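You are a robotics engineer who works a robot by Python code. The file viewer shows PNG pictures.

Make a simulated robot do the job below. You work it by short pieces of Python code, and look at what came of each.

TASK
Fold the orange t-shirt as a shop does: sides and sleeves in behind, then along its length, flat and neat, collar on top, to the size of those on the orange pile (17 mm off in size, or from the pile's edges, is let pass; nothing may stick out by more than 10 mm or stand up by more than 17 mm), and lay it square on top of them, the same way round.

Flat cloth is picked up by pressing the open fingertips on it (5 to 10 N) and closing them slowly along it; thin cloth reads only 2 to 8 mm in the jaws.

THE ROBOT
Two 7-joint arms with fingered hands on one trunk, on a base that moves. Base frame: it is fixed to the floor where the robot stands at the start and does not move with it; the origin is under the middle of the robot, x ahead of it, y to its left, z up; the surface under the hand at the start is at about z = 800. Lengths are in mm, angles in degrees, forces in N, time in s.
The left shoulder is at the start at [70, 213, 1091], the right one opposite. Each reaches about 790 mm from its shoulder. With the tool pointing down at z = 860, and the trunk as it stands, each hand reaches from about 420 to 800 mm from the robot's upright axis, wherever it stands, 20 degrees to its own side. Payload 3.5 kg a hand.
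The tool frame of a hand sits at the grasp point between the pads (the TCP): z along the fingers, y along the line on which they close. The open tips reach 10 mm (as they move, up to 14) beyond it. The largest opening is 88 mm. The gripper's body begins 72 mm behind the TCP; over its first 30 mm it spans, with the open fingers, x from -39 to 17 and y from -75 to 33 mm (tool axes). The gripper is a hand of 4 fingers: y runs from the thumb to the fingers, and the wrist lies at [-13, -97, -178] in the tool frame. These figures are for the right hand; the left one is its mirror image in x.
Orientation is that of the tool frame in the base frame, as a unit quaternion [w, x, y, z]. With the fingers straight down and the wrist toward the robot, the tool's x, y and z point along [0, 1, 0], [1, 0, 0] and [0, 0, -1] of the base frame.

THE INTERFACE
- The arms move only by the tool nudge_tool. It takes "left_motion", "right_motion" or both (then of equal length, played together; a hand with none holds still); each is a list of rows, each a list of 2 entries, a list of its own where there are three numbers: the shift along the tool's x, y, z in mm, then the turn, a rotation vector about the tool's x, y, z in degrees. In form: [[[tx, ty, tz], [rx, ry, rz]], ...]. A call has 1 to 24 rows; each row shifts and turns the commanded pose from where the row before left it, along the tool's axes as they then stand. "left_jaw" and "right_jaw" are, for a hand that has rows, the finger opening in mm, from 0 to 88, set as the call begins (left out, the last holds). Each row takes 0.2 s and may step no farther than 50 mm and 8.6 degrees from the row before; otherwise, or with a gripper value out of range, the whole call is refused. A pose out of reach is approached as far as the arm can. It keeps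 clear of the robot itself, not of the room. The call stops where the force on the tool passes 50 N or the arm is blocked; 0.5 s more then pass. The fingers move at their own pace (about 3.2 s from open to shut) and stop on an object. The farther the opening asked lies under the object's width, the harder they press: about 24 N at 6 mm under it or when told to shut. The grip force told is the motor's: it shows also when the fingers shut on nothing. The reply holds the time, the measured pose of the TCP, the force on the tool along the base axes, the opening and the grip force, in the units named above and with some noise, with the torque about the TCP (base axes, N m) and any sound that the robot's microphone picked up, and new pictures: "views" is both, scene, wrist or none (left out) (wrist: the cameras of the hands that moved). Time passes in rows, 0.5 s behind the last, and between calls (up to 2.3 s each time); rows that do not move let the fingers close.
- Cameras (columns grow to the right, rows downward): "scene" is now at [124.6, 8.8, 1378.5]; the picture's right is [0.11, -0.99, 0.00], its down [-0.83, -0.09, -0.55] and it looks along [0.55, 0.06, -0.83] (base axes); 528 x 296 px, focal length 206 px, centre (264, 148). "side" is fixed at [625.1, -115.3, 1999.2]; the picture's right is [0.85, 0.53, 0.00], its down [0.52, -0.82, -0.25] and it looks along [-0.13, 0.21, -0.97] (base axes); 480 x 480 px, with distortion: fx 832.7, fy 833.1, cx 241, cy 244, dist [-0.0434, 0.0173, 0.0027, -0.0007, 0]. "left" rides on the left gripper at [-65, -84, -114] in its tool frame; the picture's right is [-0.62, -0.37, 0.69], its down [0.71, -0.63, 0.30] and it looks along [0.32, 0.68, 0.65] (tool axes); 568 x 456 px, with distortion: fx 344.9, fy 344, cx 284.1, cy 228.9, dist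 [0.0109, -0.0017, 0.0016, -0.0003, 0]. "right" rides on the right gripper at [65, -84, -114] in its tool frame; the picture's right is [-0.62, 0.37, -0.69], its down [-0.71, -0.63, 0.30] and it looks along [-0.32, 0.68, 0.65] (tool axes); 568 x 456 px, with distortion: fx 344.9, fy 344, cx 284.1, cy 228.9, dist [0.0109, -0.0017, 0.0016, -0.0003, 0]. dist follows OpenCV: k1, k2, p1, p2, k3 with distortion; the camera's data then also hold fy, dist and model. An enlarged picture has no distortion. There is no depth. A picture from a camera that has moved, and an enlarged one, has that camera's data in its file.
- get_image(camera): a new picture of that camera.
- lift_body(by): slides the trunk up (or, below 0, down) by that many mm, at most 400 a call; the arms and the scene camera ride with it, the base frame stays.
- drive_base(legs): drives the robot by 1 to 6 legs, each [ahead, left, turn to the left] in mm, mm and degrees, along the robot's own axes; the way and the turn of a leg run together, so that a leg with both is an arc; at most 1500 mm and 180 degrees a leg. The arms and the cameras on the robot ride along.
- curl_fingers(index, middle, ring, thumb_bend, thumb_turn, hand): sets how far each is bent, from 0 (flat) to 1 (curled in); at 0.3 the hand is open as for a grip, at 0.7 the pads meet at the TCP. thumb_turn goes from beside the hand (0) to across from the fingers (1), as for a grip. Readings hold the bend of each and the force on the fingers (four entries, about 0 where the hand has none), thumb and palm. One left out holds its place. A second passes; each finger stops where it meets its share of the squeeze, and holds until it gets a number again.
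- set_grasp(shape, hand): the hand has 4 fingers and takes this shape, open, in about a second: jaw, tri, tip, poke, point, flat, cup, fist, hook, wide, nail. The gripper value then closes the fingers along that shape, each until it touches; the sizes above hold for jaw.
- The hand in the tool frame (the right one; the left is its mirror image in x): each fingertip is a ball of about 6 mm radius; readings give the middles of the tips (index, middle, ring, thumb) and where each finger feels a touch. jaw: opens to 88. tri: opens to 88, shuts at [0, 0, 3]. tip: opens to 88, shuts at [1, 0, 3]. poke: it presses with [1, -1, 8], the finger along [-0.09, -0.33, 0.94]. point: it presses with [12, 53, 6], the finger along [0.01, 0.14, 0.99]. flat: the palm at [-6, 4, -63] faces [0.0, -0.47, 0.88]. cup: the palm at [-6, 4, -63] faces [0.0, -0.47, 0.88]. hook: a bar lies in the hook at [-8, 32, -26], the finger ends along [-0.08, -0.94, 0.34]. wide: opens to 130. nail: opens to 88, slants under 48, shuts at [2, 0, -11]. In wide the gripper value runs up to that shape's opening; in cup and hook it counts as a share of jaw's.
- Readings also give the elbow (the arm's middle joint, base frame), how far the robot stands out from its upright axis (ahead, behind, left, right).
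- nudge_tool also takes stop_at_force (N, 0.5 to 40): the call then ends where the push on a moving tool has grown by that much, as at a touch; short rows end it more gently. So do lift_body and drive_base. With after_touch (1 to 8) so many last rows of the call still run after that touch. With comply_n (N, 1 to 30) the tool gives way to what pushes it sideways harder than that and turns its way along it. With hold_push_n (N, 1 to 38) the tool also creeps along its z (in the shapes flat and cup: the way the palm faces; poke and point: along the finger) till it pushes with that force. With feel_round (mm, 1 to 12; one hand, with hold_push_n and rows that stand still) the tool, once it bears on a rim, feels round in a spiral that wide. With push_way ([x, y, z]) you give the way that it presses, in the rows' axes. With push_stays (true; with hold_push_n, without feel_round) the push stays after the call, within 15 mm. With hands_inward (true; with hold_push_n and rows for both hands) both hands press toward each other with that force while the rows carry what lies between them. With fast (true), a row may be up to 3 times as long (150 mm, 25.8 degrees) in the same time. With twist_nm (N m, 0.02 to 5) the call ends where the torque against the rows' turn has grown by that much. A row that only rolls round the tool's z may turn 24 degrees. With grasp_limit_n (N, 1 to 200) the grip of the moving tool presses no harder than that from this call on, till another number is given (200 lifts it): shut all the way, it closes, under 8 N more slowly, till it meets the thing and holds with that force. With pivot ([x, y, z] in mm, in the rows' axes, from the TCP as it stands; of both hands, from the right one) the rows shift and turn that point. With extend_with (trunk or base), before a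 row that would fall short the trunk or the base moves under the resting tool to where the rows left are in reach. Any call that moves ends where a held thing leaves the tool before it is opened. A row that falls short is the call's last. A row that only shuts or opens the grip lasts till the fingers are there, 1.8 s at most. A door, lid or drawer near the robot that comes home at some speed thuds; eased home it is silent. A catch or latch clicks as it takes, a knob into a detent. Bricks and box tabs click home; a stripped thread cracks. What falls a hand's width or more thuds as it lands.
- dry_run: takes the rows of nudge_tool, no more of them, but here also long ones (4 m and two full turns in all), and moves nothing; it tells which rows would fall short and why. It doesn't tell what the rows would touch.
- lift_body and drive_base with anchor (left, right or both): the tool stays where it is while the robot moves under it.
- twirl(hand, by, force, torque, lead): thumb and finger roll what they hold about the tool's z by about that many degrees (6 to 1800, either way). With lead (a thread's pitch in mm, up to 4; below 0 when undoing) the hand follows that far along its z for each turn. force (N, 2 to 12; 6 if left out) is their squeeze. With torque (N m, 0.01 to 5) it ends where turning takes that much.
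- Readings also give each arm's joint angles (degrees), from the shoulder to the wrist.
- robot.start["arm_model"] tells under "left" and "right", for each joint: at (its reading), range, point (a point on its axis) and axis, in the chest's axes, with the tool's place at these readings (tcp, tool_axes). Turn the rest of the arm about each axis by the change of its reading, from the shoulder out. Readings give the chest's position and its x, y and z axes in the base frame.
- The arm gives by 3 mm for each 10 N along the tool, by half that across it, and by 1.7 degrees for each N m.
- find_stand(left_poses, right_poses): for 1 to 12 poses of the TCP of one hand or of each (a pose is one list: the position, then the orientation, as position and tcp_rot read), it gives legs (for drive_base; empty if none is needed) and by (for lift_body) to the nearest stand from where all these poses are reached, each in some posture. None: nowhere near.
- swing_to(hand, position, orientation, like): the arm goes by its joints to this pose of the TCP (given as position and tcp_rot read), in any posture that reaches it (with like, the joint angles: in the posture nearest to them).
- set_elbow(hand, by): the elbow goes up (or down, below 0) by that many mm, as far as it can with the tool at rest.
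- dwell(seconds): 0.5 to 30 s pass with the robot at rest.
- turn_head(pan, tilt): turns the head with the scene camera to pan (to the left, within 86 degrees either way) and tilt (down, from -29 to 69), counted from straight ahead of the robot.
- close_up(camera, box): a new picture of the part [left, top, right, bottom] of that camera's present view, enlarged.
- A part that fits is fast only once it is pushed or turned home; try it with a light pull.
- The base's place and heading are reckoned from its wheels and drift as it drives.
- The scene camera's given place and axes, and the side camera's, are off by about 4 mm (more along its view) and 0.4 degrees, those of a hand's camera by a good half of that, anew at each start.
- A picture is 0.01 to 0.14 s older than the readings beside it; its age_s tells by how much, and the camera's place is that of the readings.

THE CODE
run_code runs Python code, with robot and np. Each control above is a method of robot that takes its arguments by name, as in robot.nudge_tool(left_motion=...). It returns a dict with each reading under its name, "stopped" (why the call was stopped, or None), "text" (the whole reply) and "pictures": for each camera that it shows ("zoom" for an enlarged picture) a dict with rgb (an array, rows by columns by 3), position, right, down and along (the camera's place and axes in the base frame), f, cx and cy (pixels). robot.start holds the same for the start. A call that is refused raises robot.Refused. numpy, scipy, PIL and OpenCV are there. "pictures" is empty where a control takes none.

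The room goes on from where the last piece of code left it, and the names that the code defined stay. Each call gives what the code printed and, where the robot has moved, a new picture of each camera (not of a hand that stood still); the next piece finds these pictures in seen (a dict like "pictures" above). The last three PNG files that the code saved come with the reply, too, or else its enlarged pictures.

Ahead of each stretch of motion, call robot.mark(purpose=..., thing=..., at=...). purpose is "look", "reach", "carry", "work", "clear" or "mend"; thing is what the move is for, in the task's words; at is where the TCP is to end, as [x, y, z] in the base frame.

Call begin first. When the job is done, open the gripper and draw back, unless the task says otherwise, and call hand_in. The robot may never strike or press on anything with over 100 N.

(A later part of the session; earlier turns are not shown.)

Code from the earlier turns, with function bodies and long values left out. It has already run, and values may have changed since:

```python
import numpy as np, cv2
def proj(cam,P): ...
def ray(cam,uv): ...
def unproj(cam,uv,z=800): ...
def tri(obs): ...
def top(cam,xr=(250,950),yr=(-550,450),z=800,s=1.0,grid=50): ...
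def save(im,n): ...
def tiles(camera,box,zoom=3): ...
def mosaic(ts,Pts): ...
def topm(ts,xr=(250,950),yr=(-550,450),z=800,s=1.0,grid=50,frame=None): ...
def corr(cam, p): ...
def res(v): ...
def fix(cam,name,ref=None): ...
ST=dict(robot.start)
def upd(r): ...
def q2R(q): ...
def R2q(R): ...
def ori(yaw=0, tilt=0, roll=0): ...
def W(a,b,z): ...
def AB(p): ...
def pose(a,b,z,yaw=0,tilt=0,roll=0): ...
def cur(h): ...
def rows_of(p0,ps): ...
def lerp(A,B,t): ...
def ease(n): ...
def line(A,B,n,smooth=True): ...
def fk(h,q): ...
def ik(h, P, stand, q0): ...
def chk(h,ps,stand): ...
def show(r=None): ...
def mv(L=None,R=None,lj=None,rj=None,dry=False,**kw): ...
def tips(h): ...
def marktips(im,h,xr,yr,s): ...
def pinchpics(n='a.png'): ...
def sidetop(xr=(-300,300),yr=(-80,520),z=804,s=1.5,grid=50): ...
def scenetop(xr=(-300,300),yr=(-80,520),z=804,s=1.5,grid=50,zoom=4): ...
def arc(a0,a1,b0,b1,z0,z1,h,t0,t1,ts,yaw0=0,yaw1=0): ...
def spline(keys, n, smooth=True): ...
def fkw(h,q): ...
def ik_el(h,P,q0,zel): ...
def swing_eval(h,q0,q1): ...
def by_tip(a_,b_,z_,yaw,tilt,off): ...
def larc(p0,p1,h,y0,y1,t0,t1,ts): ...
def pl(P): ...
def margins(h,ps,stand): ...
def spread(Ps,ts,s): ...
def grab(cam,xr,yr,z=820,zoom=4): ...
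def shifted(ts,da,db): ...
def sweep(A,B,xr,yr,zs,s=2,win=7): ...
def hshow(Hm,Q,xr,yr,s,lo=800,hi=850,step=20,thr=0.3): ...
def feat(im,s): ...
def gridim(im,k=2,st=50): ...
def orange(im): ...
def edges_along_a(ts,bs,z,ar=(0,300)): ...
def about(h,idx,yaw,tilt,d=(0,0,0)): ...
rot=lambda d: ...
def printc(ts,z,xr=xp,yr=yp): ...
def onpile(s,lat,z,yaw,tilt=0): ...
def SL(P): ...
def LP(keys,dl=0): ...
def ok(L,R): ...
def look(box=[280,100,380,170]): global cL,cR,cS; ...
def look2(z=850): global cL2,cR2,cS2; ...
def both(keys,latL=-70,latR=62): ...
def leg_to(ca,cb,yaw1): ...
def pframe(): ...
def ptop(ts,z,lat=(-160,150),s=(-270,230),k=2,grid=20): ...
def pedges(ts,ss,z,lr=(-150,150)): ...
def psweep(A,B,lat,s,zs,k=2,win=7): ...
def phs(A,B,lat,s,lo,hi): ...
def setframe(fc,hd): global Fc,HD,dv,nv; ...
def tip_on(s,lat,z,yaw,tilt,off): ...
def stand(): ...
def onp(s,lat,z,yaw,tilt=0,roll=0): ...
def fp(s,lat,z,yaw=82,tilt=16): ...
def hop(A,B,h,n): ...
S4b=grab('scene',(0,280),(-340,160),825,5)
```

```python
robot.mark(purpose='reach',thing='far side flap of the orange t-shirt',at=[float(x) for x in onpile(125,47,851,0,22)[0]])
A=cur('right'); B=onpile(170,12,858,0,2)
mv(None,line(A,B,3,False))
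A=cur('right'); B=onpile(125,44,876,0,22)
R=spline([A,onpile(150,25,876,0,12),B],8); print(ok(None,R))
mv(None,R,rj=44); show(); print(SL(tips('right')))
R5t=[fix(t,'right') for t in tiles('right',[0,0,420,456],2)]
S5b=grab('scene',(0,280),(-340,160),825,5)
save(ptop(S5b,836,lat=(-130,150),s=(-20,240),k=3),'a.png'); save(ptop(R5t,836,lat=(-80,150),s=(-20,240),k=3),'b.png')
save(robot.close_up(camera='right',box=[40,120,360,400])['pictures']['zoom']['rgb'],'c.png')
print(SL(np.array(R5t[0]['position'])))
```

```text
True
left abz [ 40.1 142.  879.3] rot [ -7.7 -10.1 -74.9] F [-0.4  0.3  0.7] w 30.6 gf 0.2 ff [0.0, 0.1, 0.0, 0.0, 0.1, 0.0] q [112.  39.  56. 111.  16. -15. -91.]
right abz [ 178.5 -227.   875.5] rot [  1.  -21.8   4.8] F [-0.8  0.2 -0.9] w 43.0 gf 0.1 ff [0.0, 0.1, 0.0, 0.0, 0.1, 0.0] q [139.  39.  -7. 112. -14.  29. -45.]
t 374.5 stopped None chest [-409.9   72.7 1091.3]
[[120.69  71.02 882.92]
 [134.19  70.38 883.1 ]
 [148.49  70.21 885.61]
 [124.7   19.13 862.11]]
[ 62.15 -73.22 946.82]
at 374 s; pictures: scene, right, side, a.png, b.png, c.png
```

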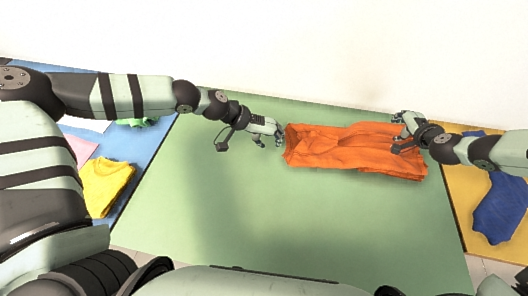

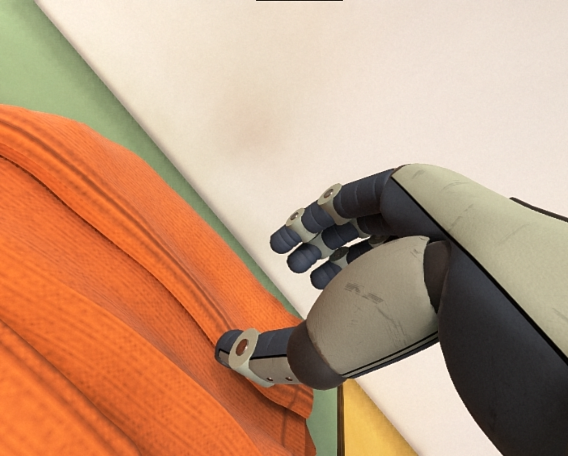

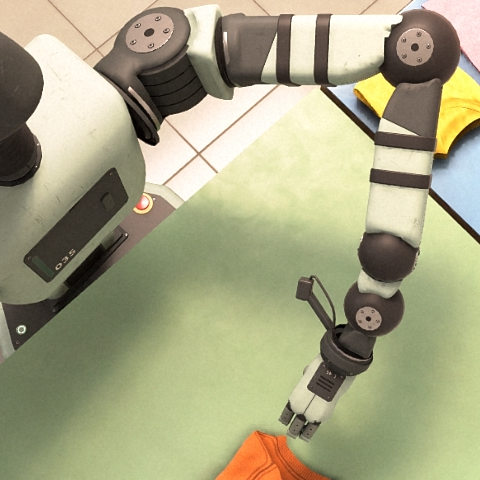

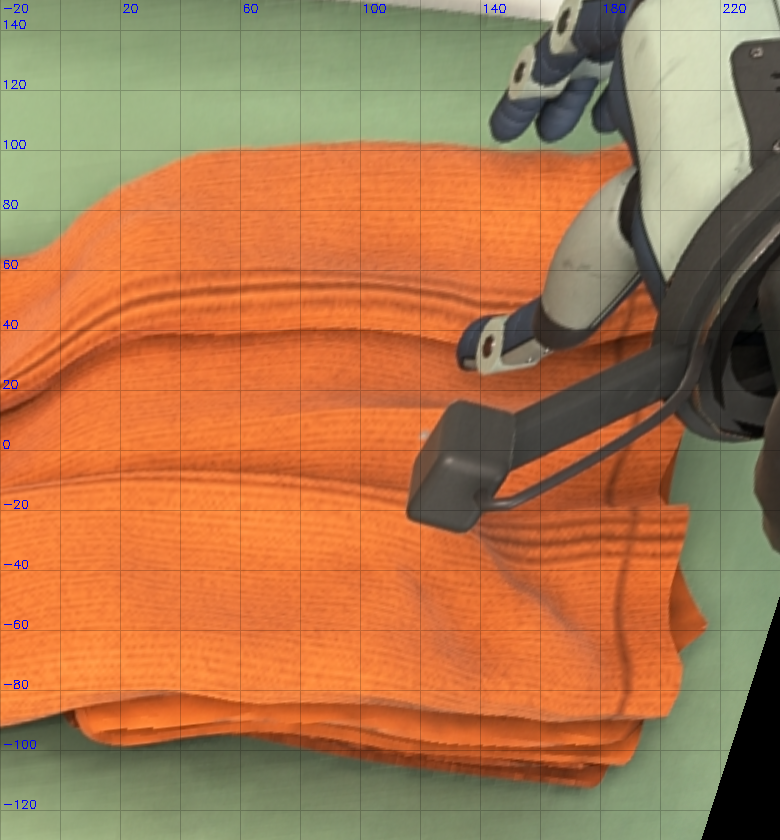

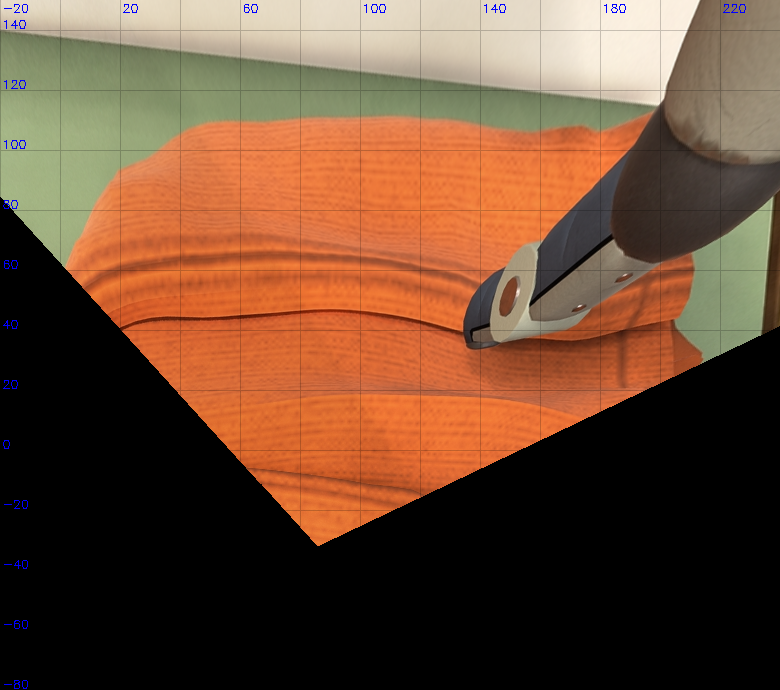

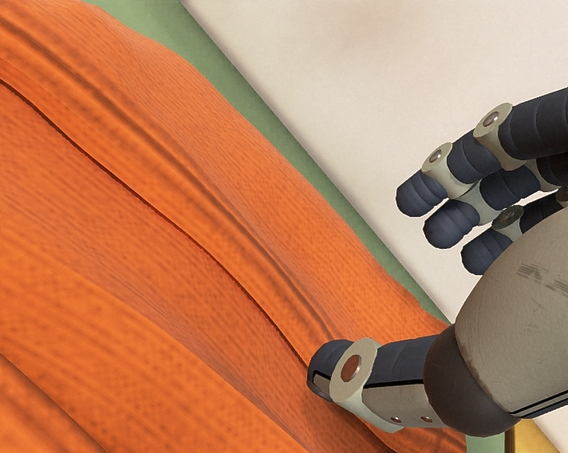

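```python
A=cur('right'); B=onpile(100,45,866,0,22); C=onpile(99,46,855,0,22); D=onpile(99,53,855,0,22)
mv(None,spline([A,B,C],6)+line(C,D,3,False)); show(); print(SL(tips('right')))
save(robot.close_up(camera='right',box=[120,180,360,400])['pictures']['zoom']['rgb'],'c.png')
```

```text
left abz [ 40.  142.2 879.4] rot [ -7.7 -10.1 -74.9] F [-0.4  0.2  0.8] w 30.6 gf 0.1 ff [0.0, 0.1, 0.0, 0.1, 0.0, 0.0] q [112.  39.  56. 111.  16. -15. -91.]
right abz [ 185.4 -199.9  855.2] rot [  0.9 -21.8   4.8] F [-0.8  0.2 -0.5] w 44.0 gf 0.0 ff [0.1, 0.1, 0.0, 0.2, 0.0, 0.0] q [133.  36.  -2. 111. -13.  33. -42.]
t 376.7 stopped None chest [-410.    72.9 1091.3]
[[ 94.3   80.33 862.58]
 [107.8   79.69 862.77]
 [122.09  79.51 865.31]
 [ 99.12  27.09 842.71]]
at 377 s; pictures: scene, right, side, c.png
```

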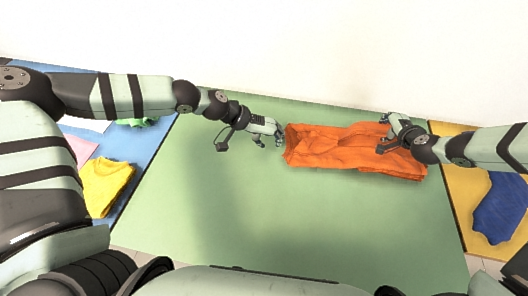

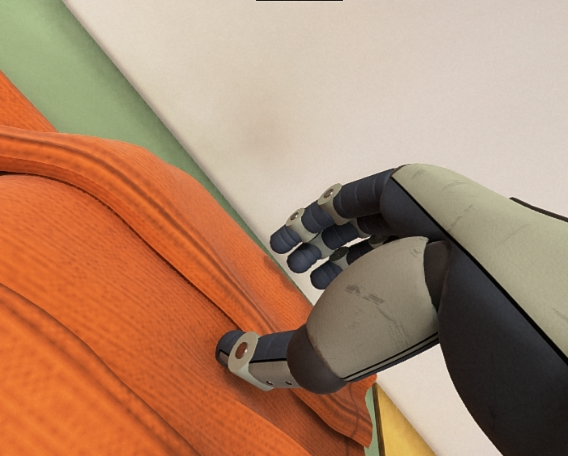

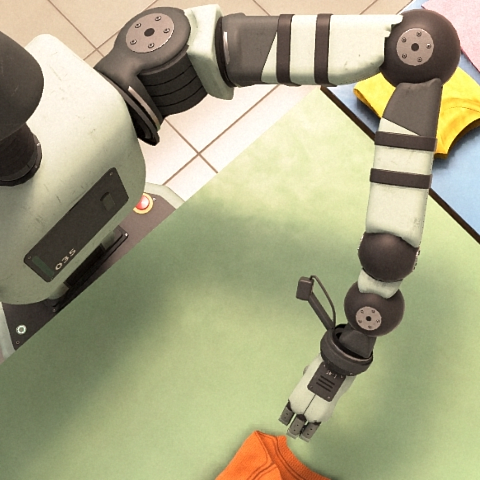

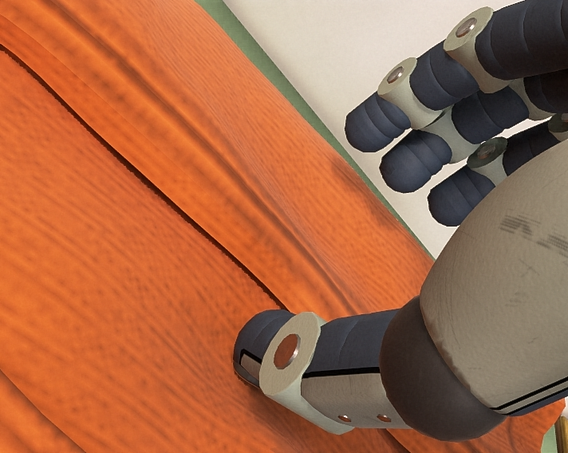

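```python
R6t=[fix(t,'right') for t in tiles('right',[0,100,420,456],2)]
S6b=grab('scene',(0,280),(-340,160),825,5)
save(ptop(S6b,842,lat=(-130,150),s=(-20,240),k=3),'a.png'); save(ptop(R6t,842,lat=(-40,150),s=(-20,200),k=4),'b.png')
print(SL(np.array(R6t[0]['position'])))
```

```text
[ 35.54 -63.86 926.81]
at 377 s; pictures: a.png, b.png
```

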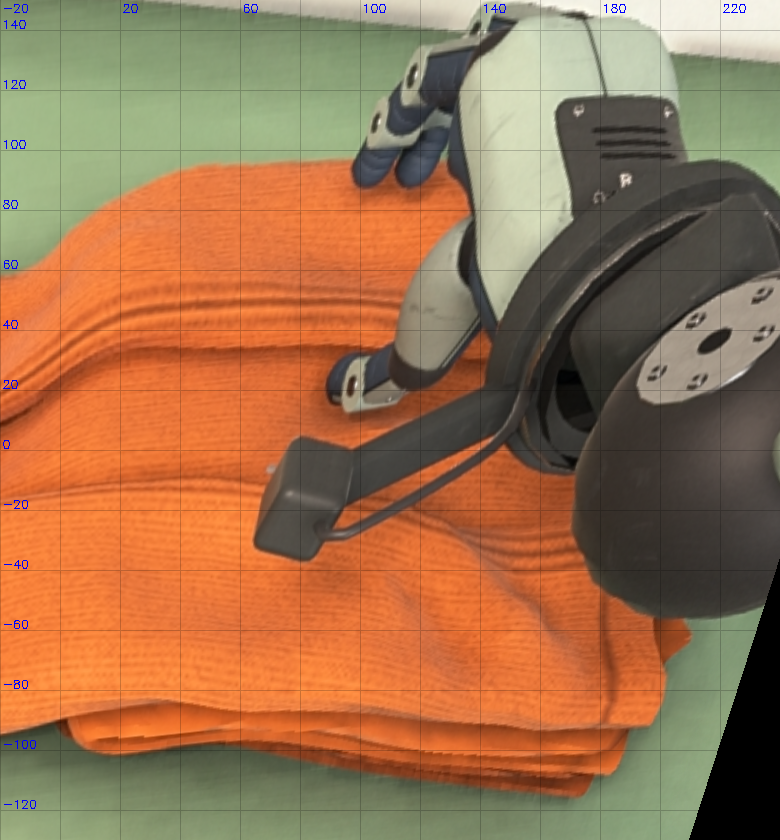

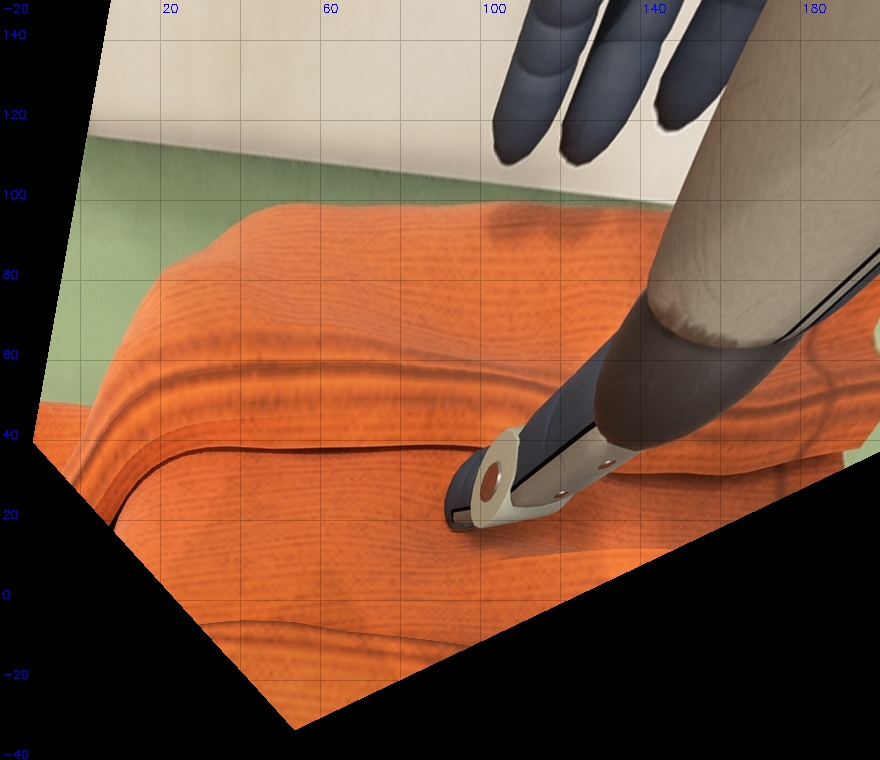

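```python
robot.mark(purpose='work',thing='far side flap of the orange t-shirt',at=[float(x) for x in onpile(101,27,849,0,-4)[0]])
A=cur('right'); B=onpile(101,52,849,0,-4)
M=onpile(100,52,855,0,10)
mv(None,spline([A,M,B],7)+[B]); show(); print(SL(tips('right')),ST['right_mean force'] if 'right_mean force' in ST else '')
save(robot.close_up(camera='right',box=[120,180,360,400])['pictures']['zoom']['rgb'],'c.png')
S6b=grab('scene',(0,280),(-340,160),825,5)
save(ptop(S6b,842,lat=(-130,150),s=(-20,240),k=3),'a.png')
```

```text
left abz [ 40.1 142.3 879.4] rot [ -7.7 -10.1 -74.9] F [-0.8 -0.   0.6] w 30.6 gf 0.0 ff [0.0, 0.0, 0.0, 0.0, 0.0, 0.0] q [112.  39.  56. 111.  16. -15. -91.]
right abz [ 184.4 -201.6  848.9] rot [-0.3  3.8  5.3] F [0.2 0.1 0.4] w 44.2 gf 0.0 ff [0.0, 0.1, 0.0, 0.1, 0.0, 0.0] q [133.  26.   2.  96.   6.  -2. -26.]
t 378.6 stopped None chest [-409.7   73.  1091.3]
[[ 95.63  79.67 843.84]
 [109.13  79.27 844.29]
 [123.42  80.31 846.65]
 [100.54  23.17 848.32]] [0.21, 0.12, 2.03]
at 379 s; pictures: scene, right, side, c.png, a.png
```

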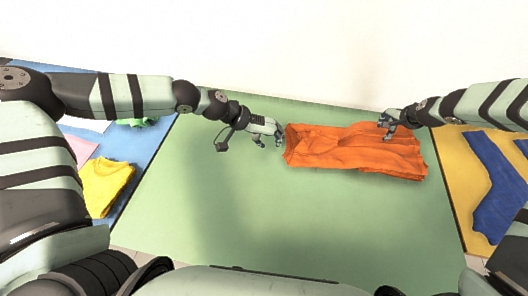

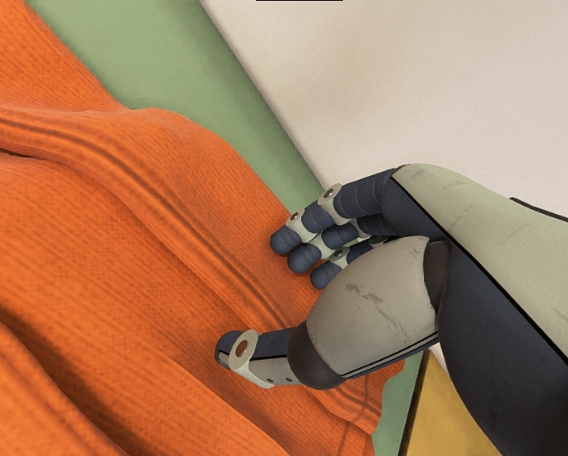

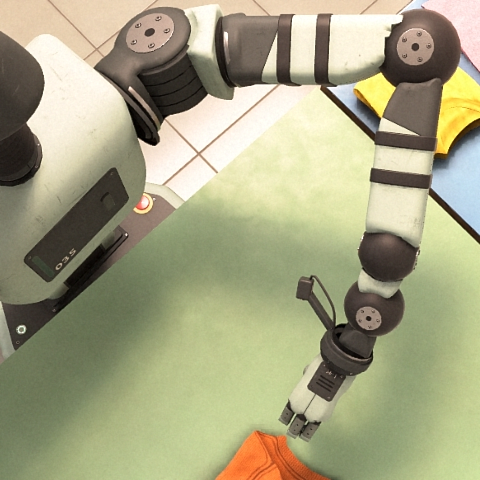

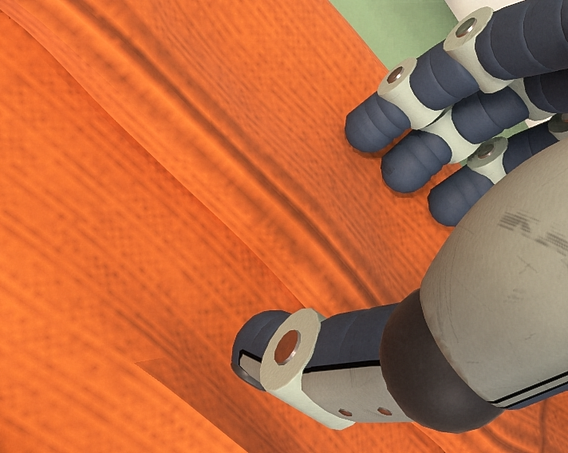

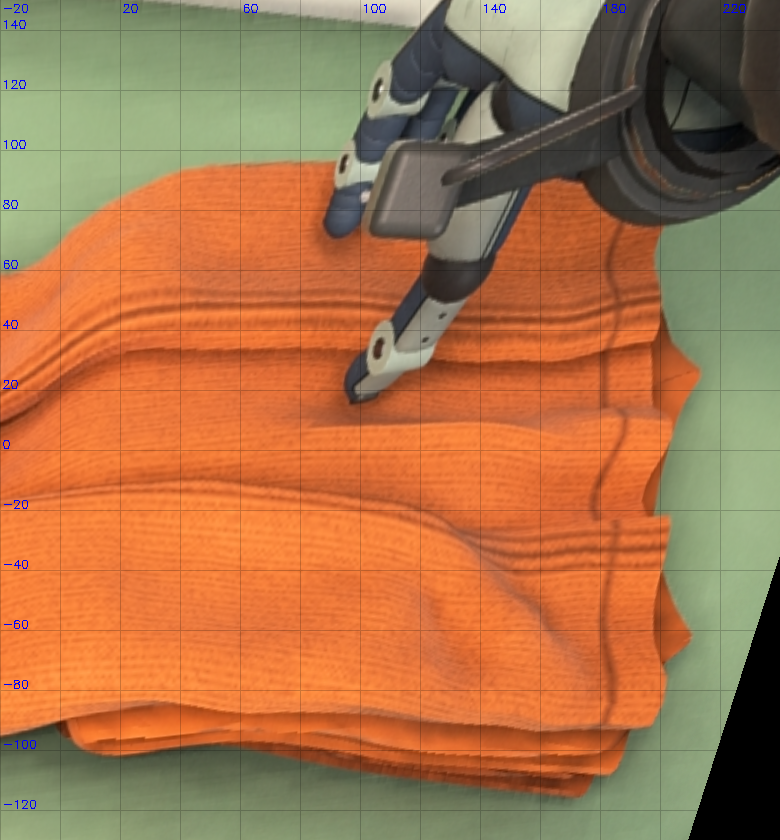

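```python
A=cur('right'); B=onpile(101,52,845,0,-4); C=onpile(101,38,845,0,-4)
mv(None,line(A,B,2,False)+line(B,C,5,False)); show(); print(SL(tips('right')))
save(robot.close_up(camera='right',box=[120,180,360,400])['pictures']['zoom']['rgb'],'c.png')
S7b=grab('scene',(0,280),(-340,160),825,5)
save(ptop(S7b,842,lat=(-130,150),s=(-20,240),k=3),'a.png')
```

```text
left abz [ 40.1 142.3 879.4] rot [ -7.7 -10.1 -74.9] F [-0.4 -0.   0.7] w 30.6 gf 0.1 ff [0.1, 0.0, 0.0, 0.0, 0.0, 0.0] q [112.  39.  56. 111.  16. -15. -91.]
right abz [ 170.5 -203.9  845.7] rot [-0.3  3.8  4.8] F [0.7 0.2 0.6] w 43.9 gf 0.1 ff [0.0, 0.0, 0.0, 0.0, 0.0, 0.0] q [134.  26.   1. 100.   6.   0. -26.]
t 380.4 stopped None chest [-409.7   73.  1091.3]
[[ 97.01  65.59 840.64]
 [110.5   65.08 841.1 ]
 [124.8   66.   843.46]
 [101.44   9.6  844.28]]
at 380 s; pictures: scene, right, side, c.png, a.png
```

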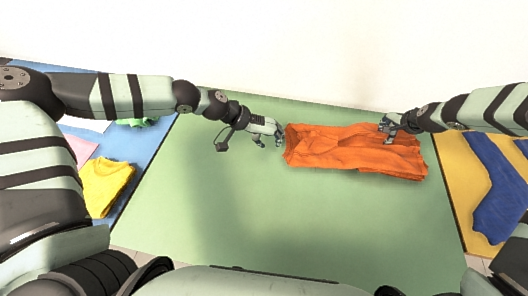

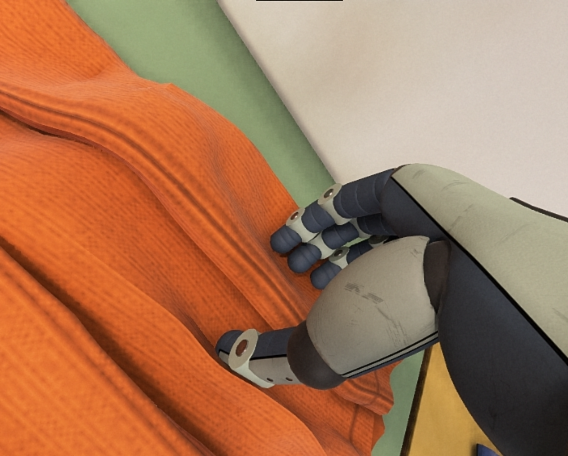

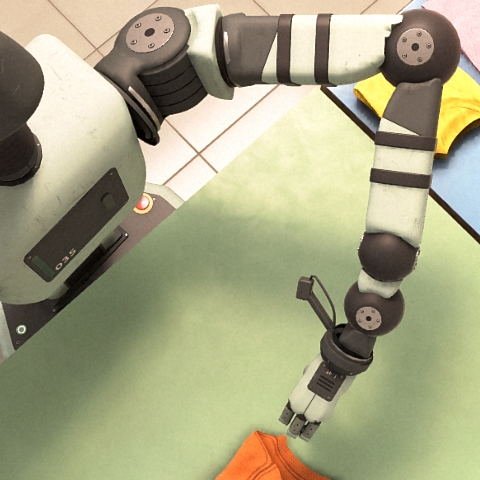

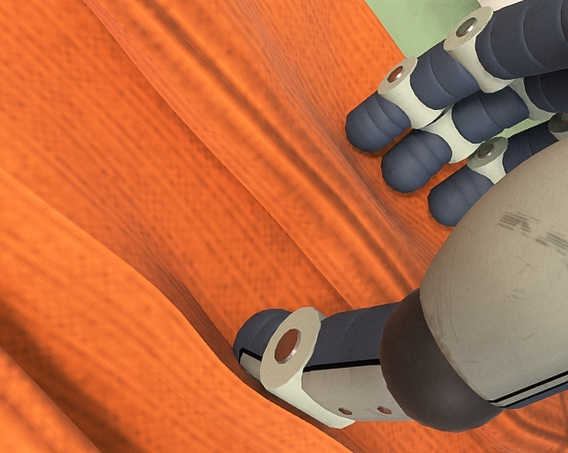

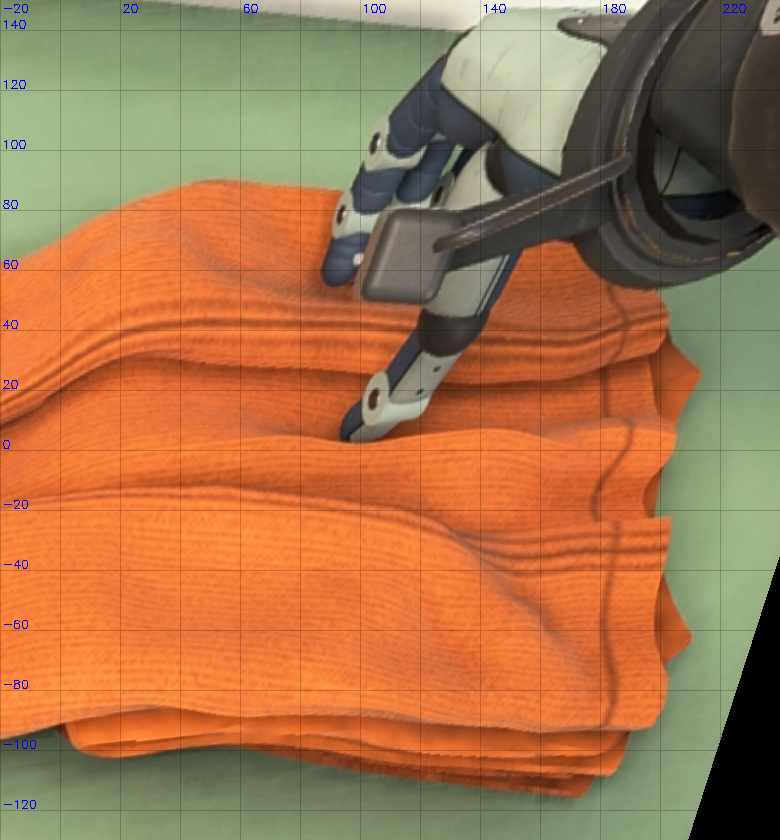

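```python
R7t=[fix(t,'right') for t in tiles('right',[0,100,420,456],2)]
save(ptop(R7t,842,lat=(-40,120),s=(0,220),k=4),'b.png')
print(SL(np.array(R7t[0]['position'])))
save(robot.close_up(camera='scene',box=[340,110,430,160])['pictures']['zoom']['rgb'],'a.png')
Lt=robot.get_image(camera='left')['pictures']['left']; save(Lt['rgb'],'c.png')
```

```text
[ 38.02 -36.64 960.28]
at 380 s; pictures: b.png, a.png, c.png
```

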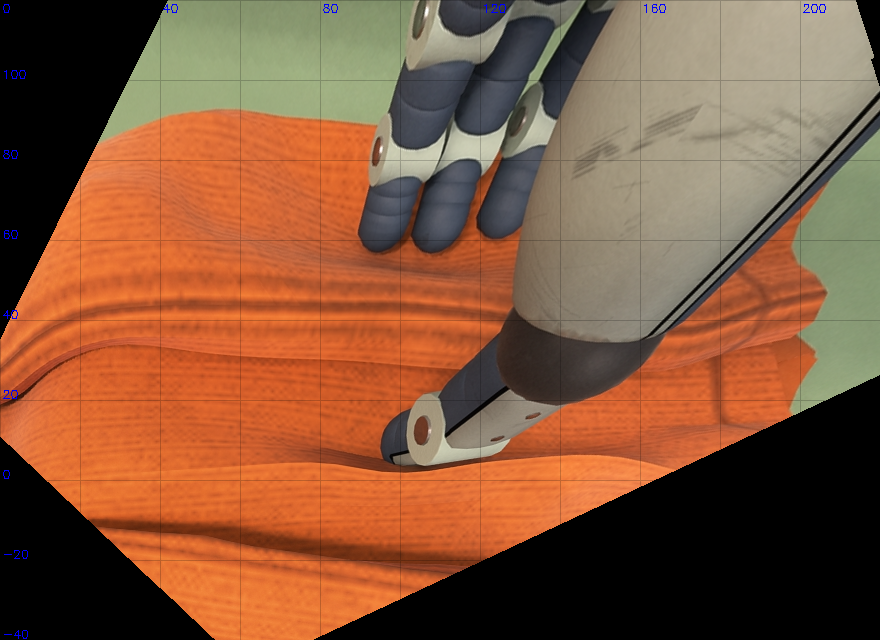

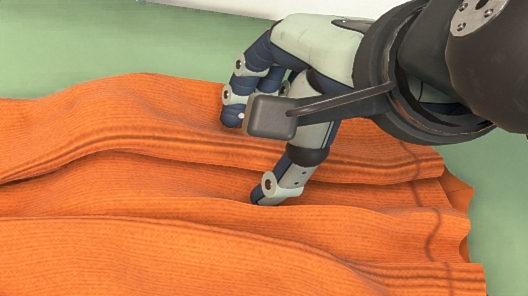

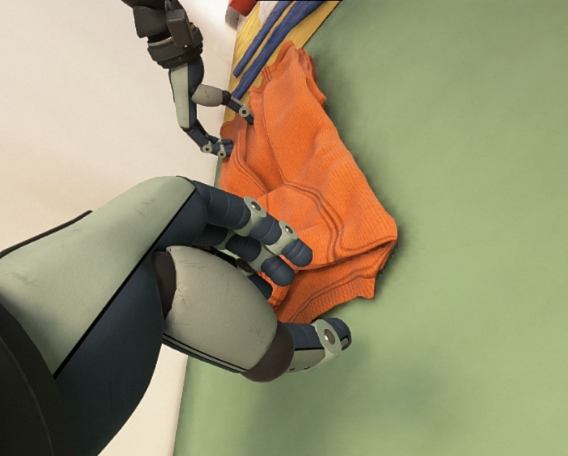

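```python
A=cur('right'); B=onpile(101,61,843.5,0,-3)
mv(None,line(A,B,8,False)+[B]*3,rj=0,grasp_limit_n=11); show(); print(SL(tips('right')))
save(robot.close_up(camera='right',box=[120,180,360,400])['pictures']['zoom']['rgb'],'c.png')
S7b=grab('scene',(0,280),(-340,160),825,5)
save(ptop(S7b,842,lat=(-130,150),s=(-20,240),k=3),'a.png')
```

```text
left abz [ 40.1 142.3 879.4] rot [ -7.7 -10.1 -74.9] F [-0.5 -0.   0.8] w 30.6 gf 0.0 ff [0.1, 0.0, 0.1, 0.1, 0.0, 0.0] q [112.  39.  56. 111.  16. -15. -91.]
right abz [ 193.6 -200.9  843.3] rot [-0.1  2.9  4.8] F [-0.3 -0.1  0.9] w 0.0 gf 10.9 ff [0.0, 0.0, 0.0, 0.1, 0.0, 0.0] q [131.  26.   2.  94.   5.  -2. -25.]
t 383.2 stopped None chest [-409.8   73.1 1091.3]
[[ 89.    62.93 840.72]
 [110.8   61.94 840.15]
 [124.6   60.26 843.32]
 [ 98.58  56.31 839.15]]
at 383 s; pictures: scene, right, side, c.png, a.png
```

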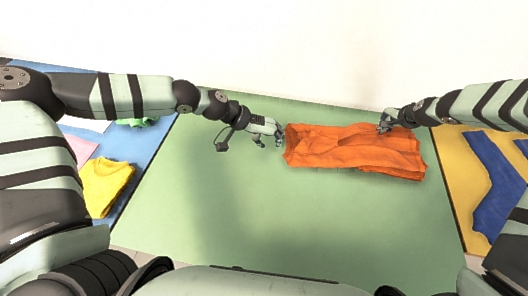

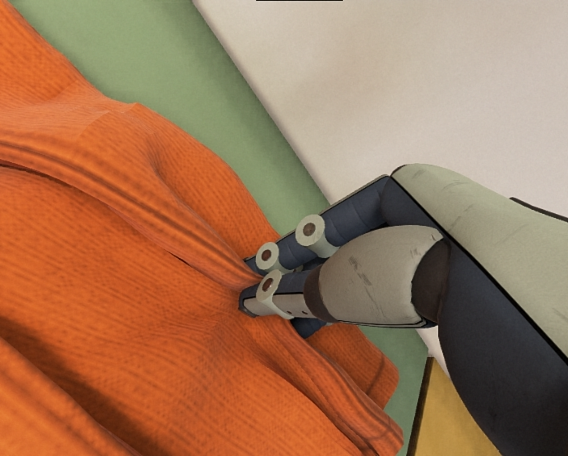

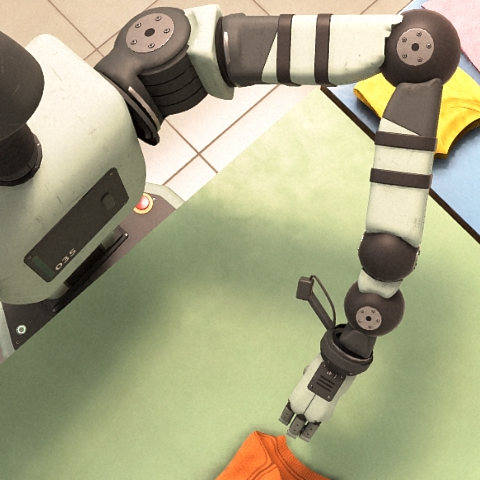

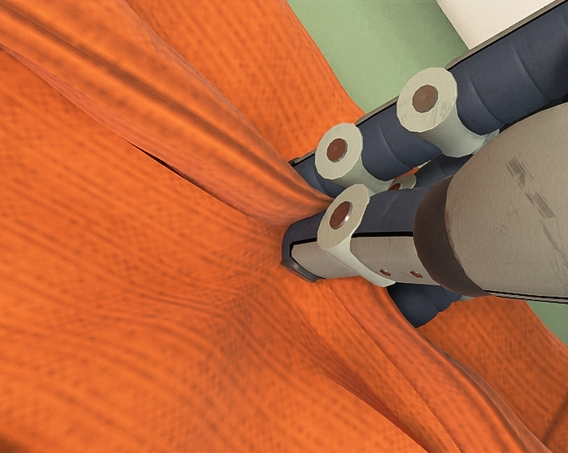

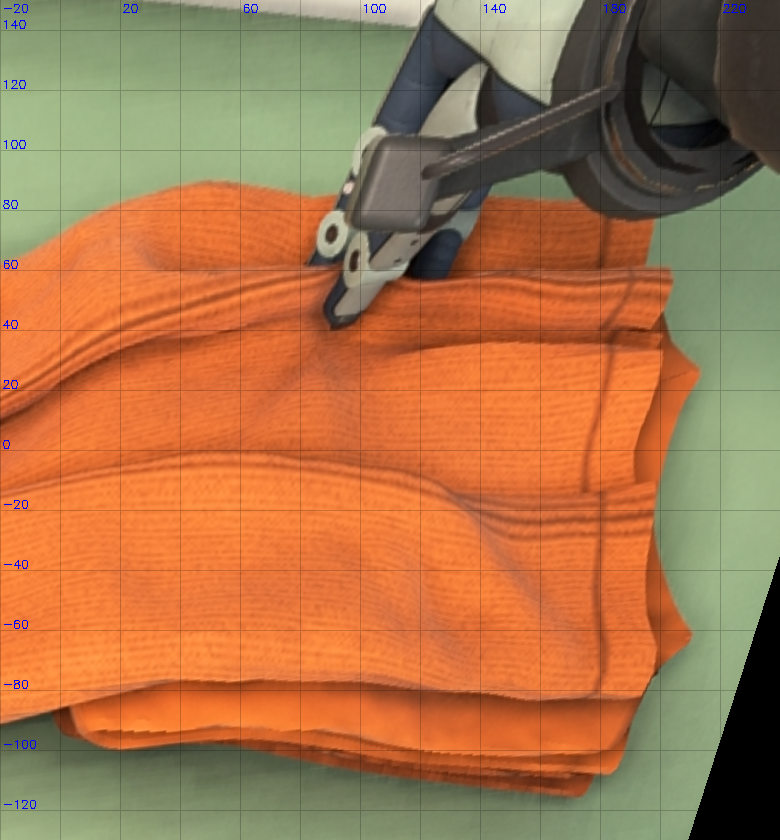

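```python
A=cur('right'); B=onpile(101,58,858,0,-3)
mv(None,line(A,B,4)+[B]); show(); print(SL(tips('right')))
save(robot.close_up(camera='right',box=[120,180,360,400])['pictures']['zoom']['rgb'],'c.png')
S7b=grab('scene',(0,280),(-340,160),825,5)
save(ptop(S7b,842,lat=(-130,150),s=(-20,240),k=3),'a.png')
save(robot.close_up(camera='left',box=[180,70,320,200])['pictures']['zoom']['rgb'],'b.png')
```

```text
left abz [ 40.2 142.3 879.3] rot [ -7.7 -10.1 -74.9] F [-0.7  0.3  0.8] w 30.6 gf 0.1 ff [0.0, 0.0, 0.0, 0.0, 0.0, 0.0] q [112.  39.  56. 111.  16. -15. -91.]
right abz [ 190.4 -201.4  857.9] rot [0.  3.  5.4] F [0.2 0.1 0. ] w 0.0 gf 11.1 ff [0.0, 0.1, 0.1, 0.0, 0.0, 0.0] q [134.  26.   2.  96.   6.  -3. -26.]
t 384.8 stopped None chest [-409.6   73.  1091.3]
[[ 89.94  58.59 854.89]
 [110.35  57.62 854.59]
 [124.86  57.29 857.88]
 [ 99.39  51.41 854.15]]
at 385 s; pictures: scene, right, side, c.png, a.png, b.png
```

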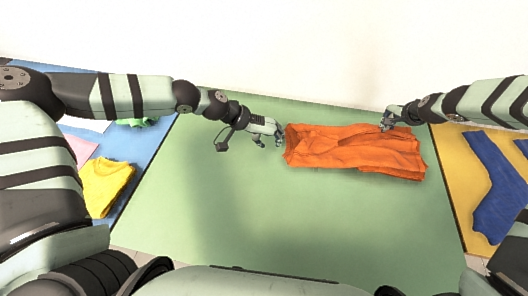

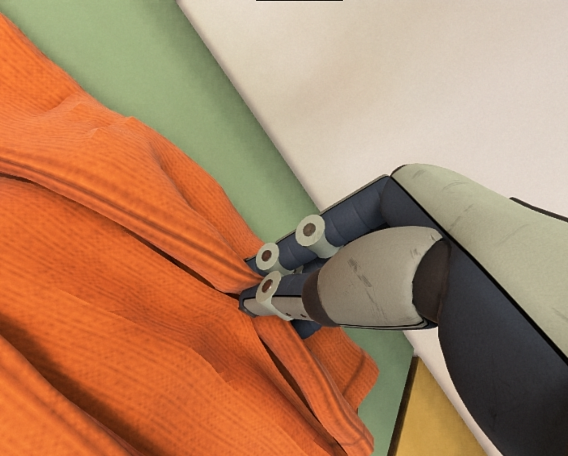

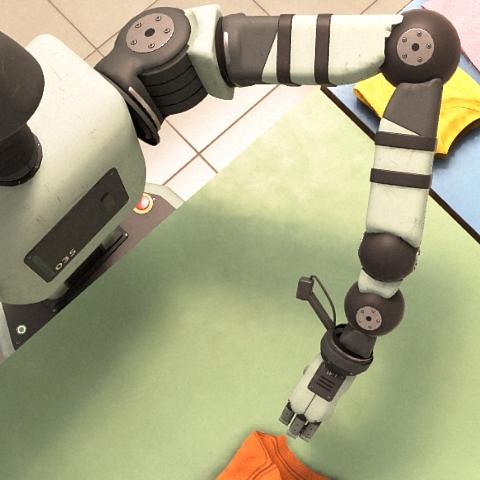

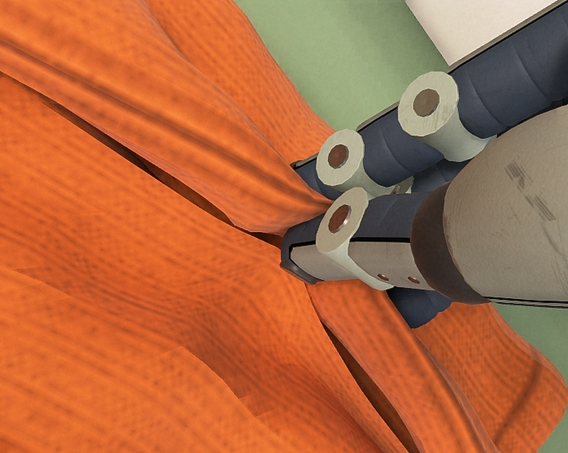

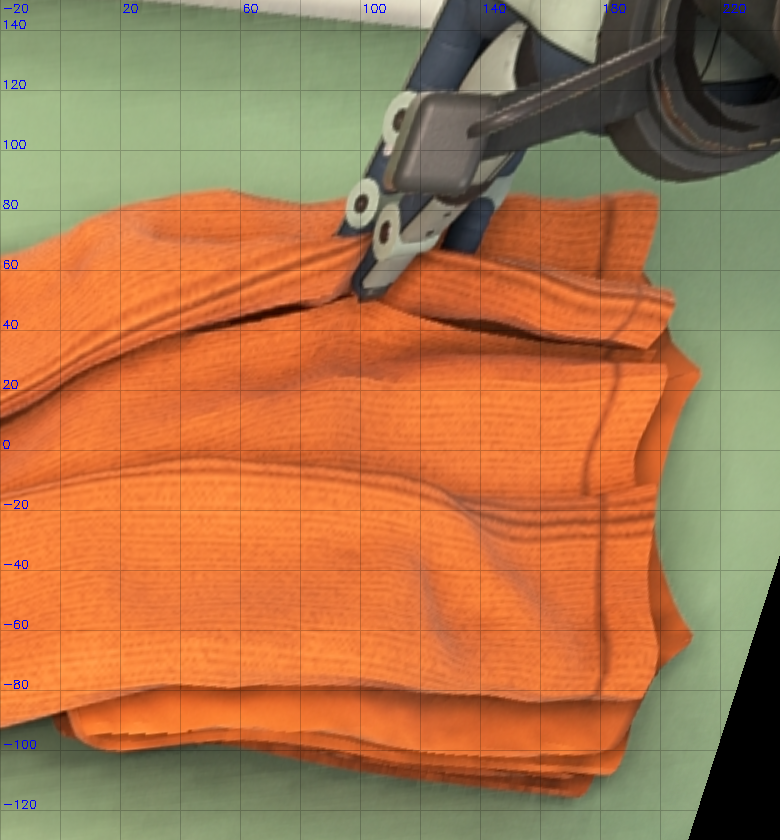

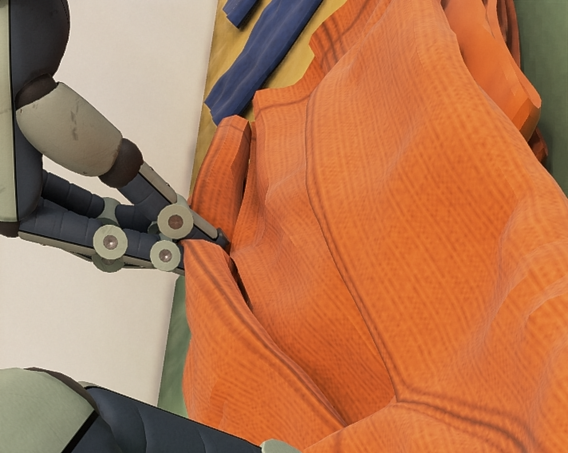

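```python
robot.mark(purpose='mend',thing='far side flap of the orange t-shirt',at=[float(x) for x in onpile(102,48,848,0,-3)[0]])
A=cur('right'); B=onpile(102,57,848,0,-3); C=onpile(103,47,848,0,-3)
mv(None,spline([A,B,C],6)); 
r=upd(robot.curl_fingers(thumb_bend=0.42,hand='right')); show(); print(SL(tips('right')))
save(robot.close_up(camera='right',box=[120,180,360,400])['pictures']['zoom']['rgb'],'c.png')
S7b=grab('scene',(0,280),(-340,160),825,5)
save(ptop(S7b,842,lat=(-130,150),s=(-20,240),k=3),'a.png')
save(robot.close_up(camera='left',box=[180,70,320,200])['pictures']['zoom']['rgb'],'b.png')
```

```text
left abz [ 40.1 142.3 879.4] rot [ -7.7 -10.1 -74.9] F [-0.5  0.1  0.8] w 30.6 gf 0.1 ff [0.1, 0.0, 0.0, 0.0, 0.0, 0.0] q [112.  39.  56. 111.  16. -15. -91.]
right abz [ 179.7 -204.6  848.3] rot [-0.1  2.9  4.8] F [0.3 0.2 0. ] w 1.5 gf 0.2 ff [0.0, 0.0, 0.0, 0.0, 0.1, 0.0] q [134.  27.   2.  98.   6.  -1. -26.]
t 387.7 stopped None chest [-409.9   72.7 1092. ]
[[ 99.44  38.73 850.04]
 [112.44  40.77 847.71]
 [127.06  46.17 848.32]
 [107.49  24.35 845.46]]
at 389 s; pictures: scene, right, side, c.png, a.png, b.png
```

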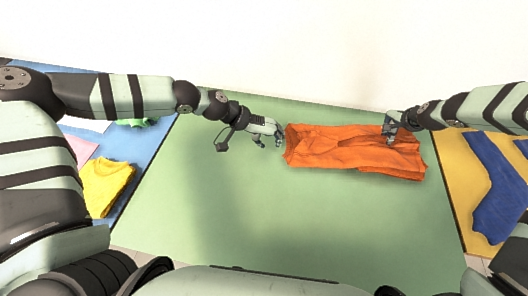

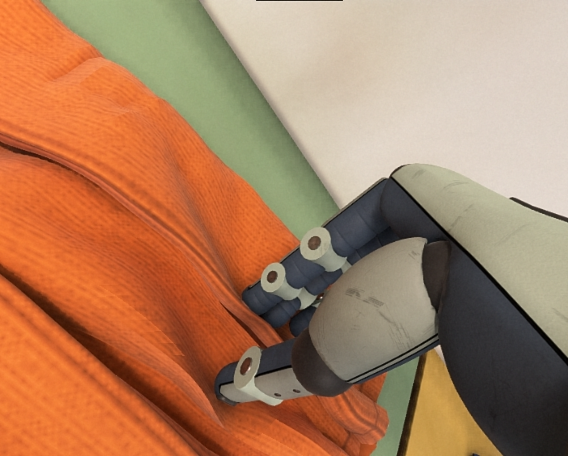

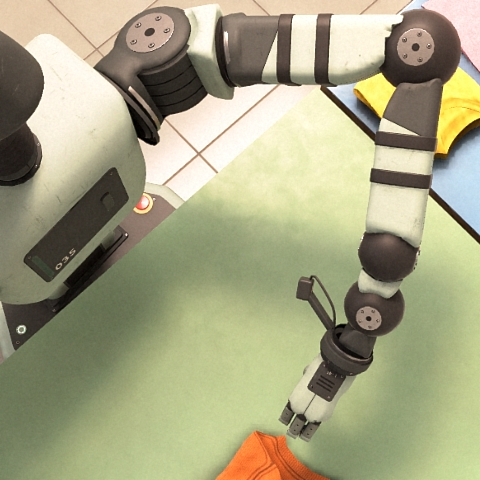

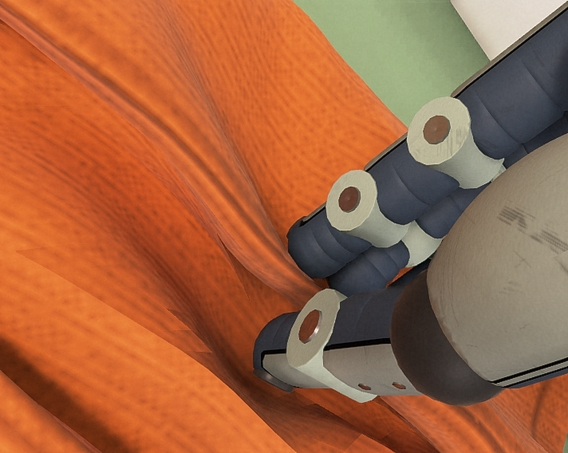

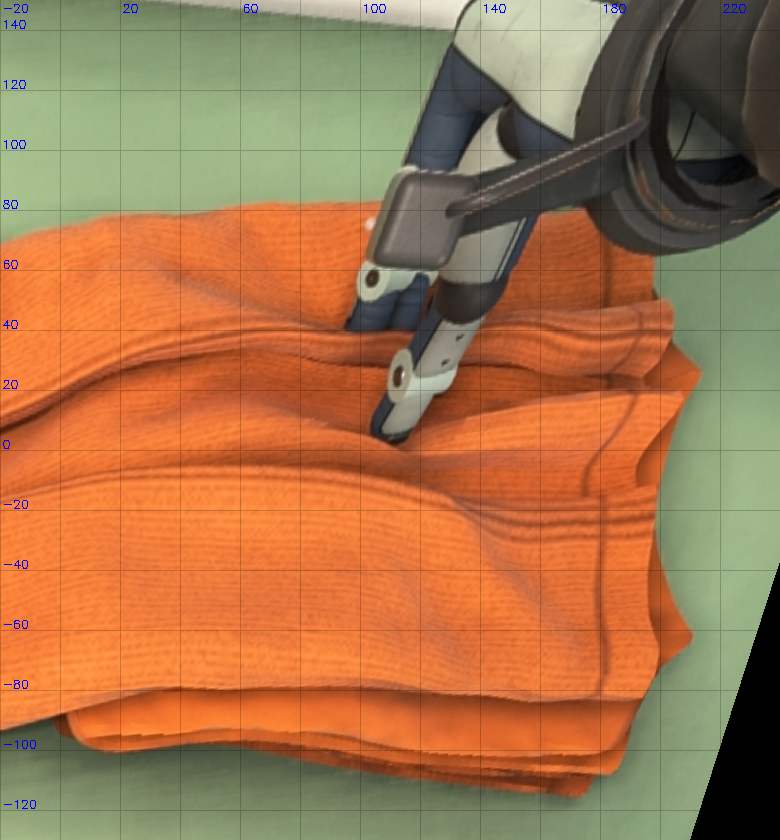

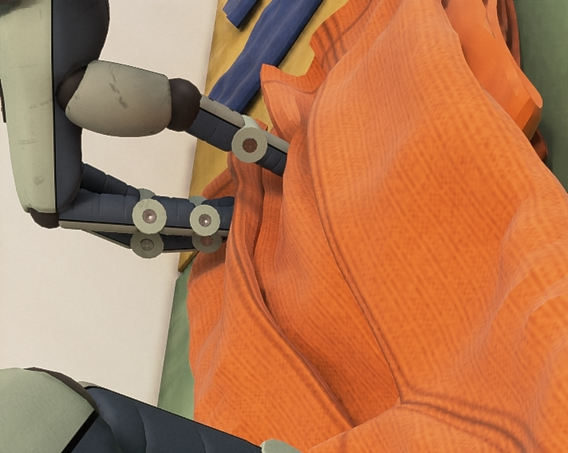

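```python
upd(robot.dwell(seconds=0.5)); show(); print(SL(tips('right')),ST['right_bend'])
R8t=[fix(t,'right') for t in tiles('right',[0,100,420,456],2)]
save(ptop(R8t,846,lat=(-50,120),s=(0,220),k=4),'a.png')
save(robot.close_up(camera='left',box=[205,85,285,165])['pictures']['zoom']['rgb'],'b.png')
save(robot.close_up(camera='scene',box=[345,112,433,162])['pictures']['zoom']['rgb'],'c.png')
```

```text
left abz [ 40.1 142.3 879.3] rot [ -7.7 -10.1 -74.9] F [-1.   0.2  0.6] w 30.6 gf 0.1 ff [0.1, 0.0, 0.0, 0.1, 0.0, 0.0] q [112.  39.  56. 111.  16. -15. -91.]
right abz [ 179.8 -204.7  848.3] rot [-0.1  2.9  4.9] F [0.4 0.  0. ] w 15.9 gf 0.1 ff [0.0, 0.1, 0.0, 0.0, 0.1, 0.1] q [134.  27.   2.  98.   6.  -1. -26.]
t 389.2 stopped None chest [-409.9   72.7 1092. ]
[[ 99.45  37.49 849.1 ]
 [112.55  40.81 847.71]
 [127.16  46.22 848.32]
 [108.6    9.03 846.84]] [0.74, 0.74, 0.72, 0.43, 1.0]
at 389 s; pictures: scene, side, a.png, b.png, c.png
```

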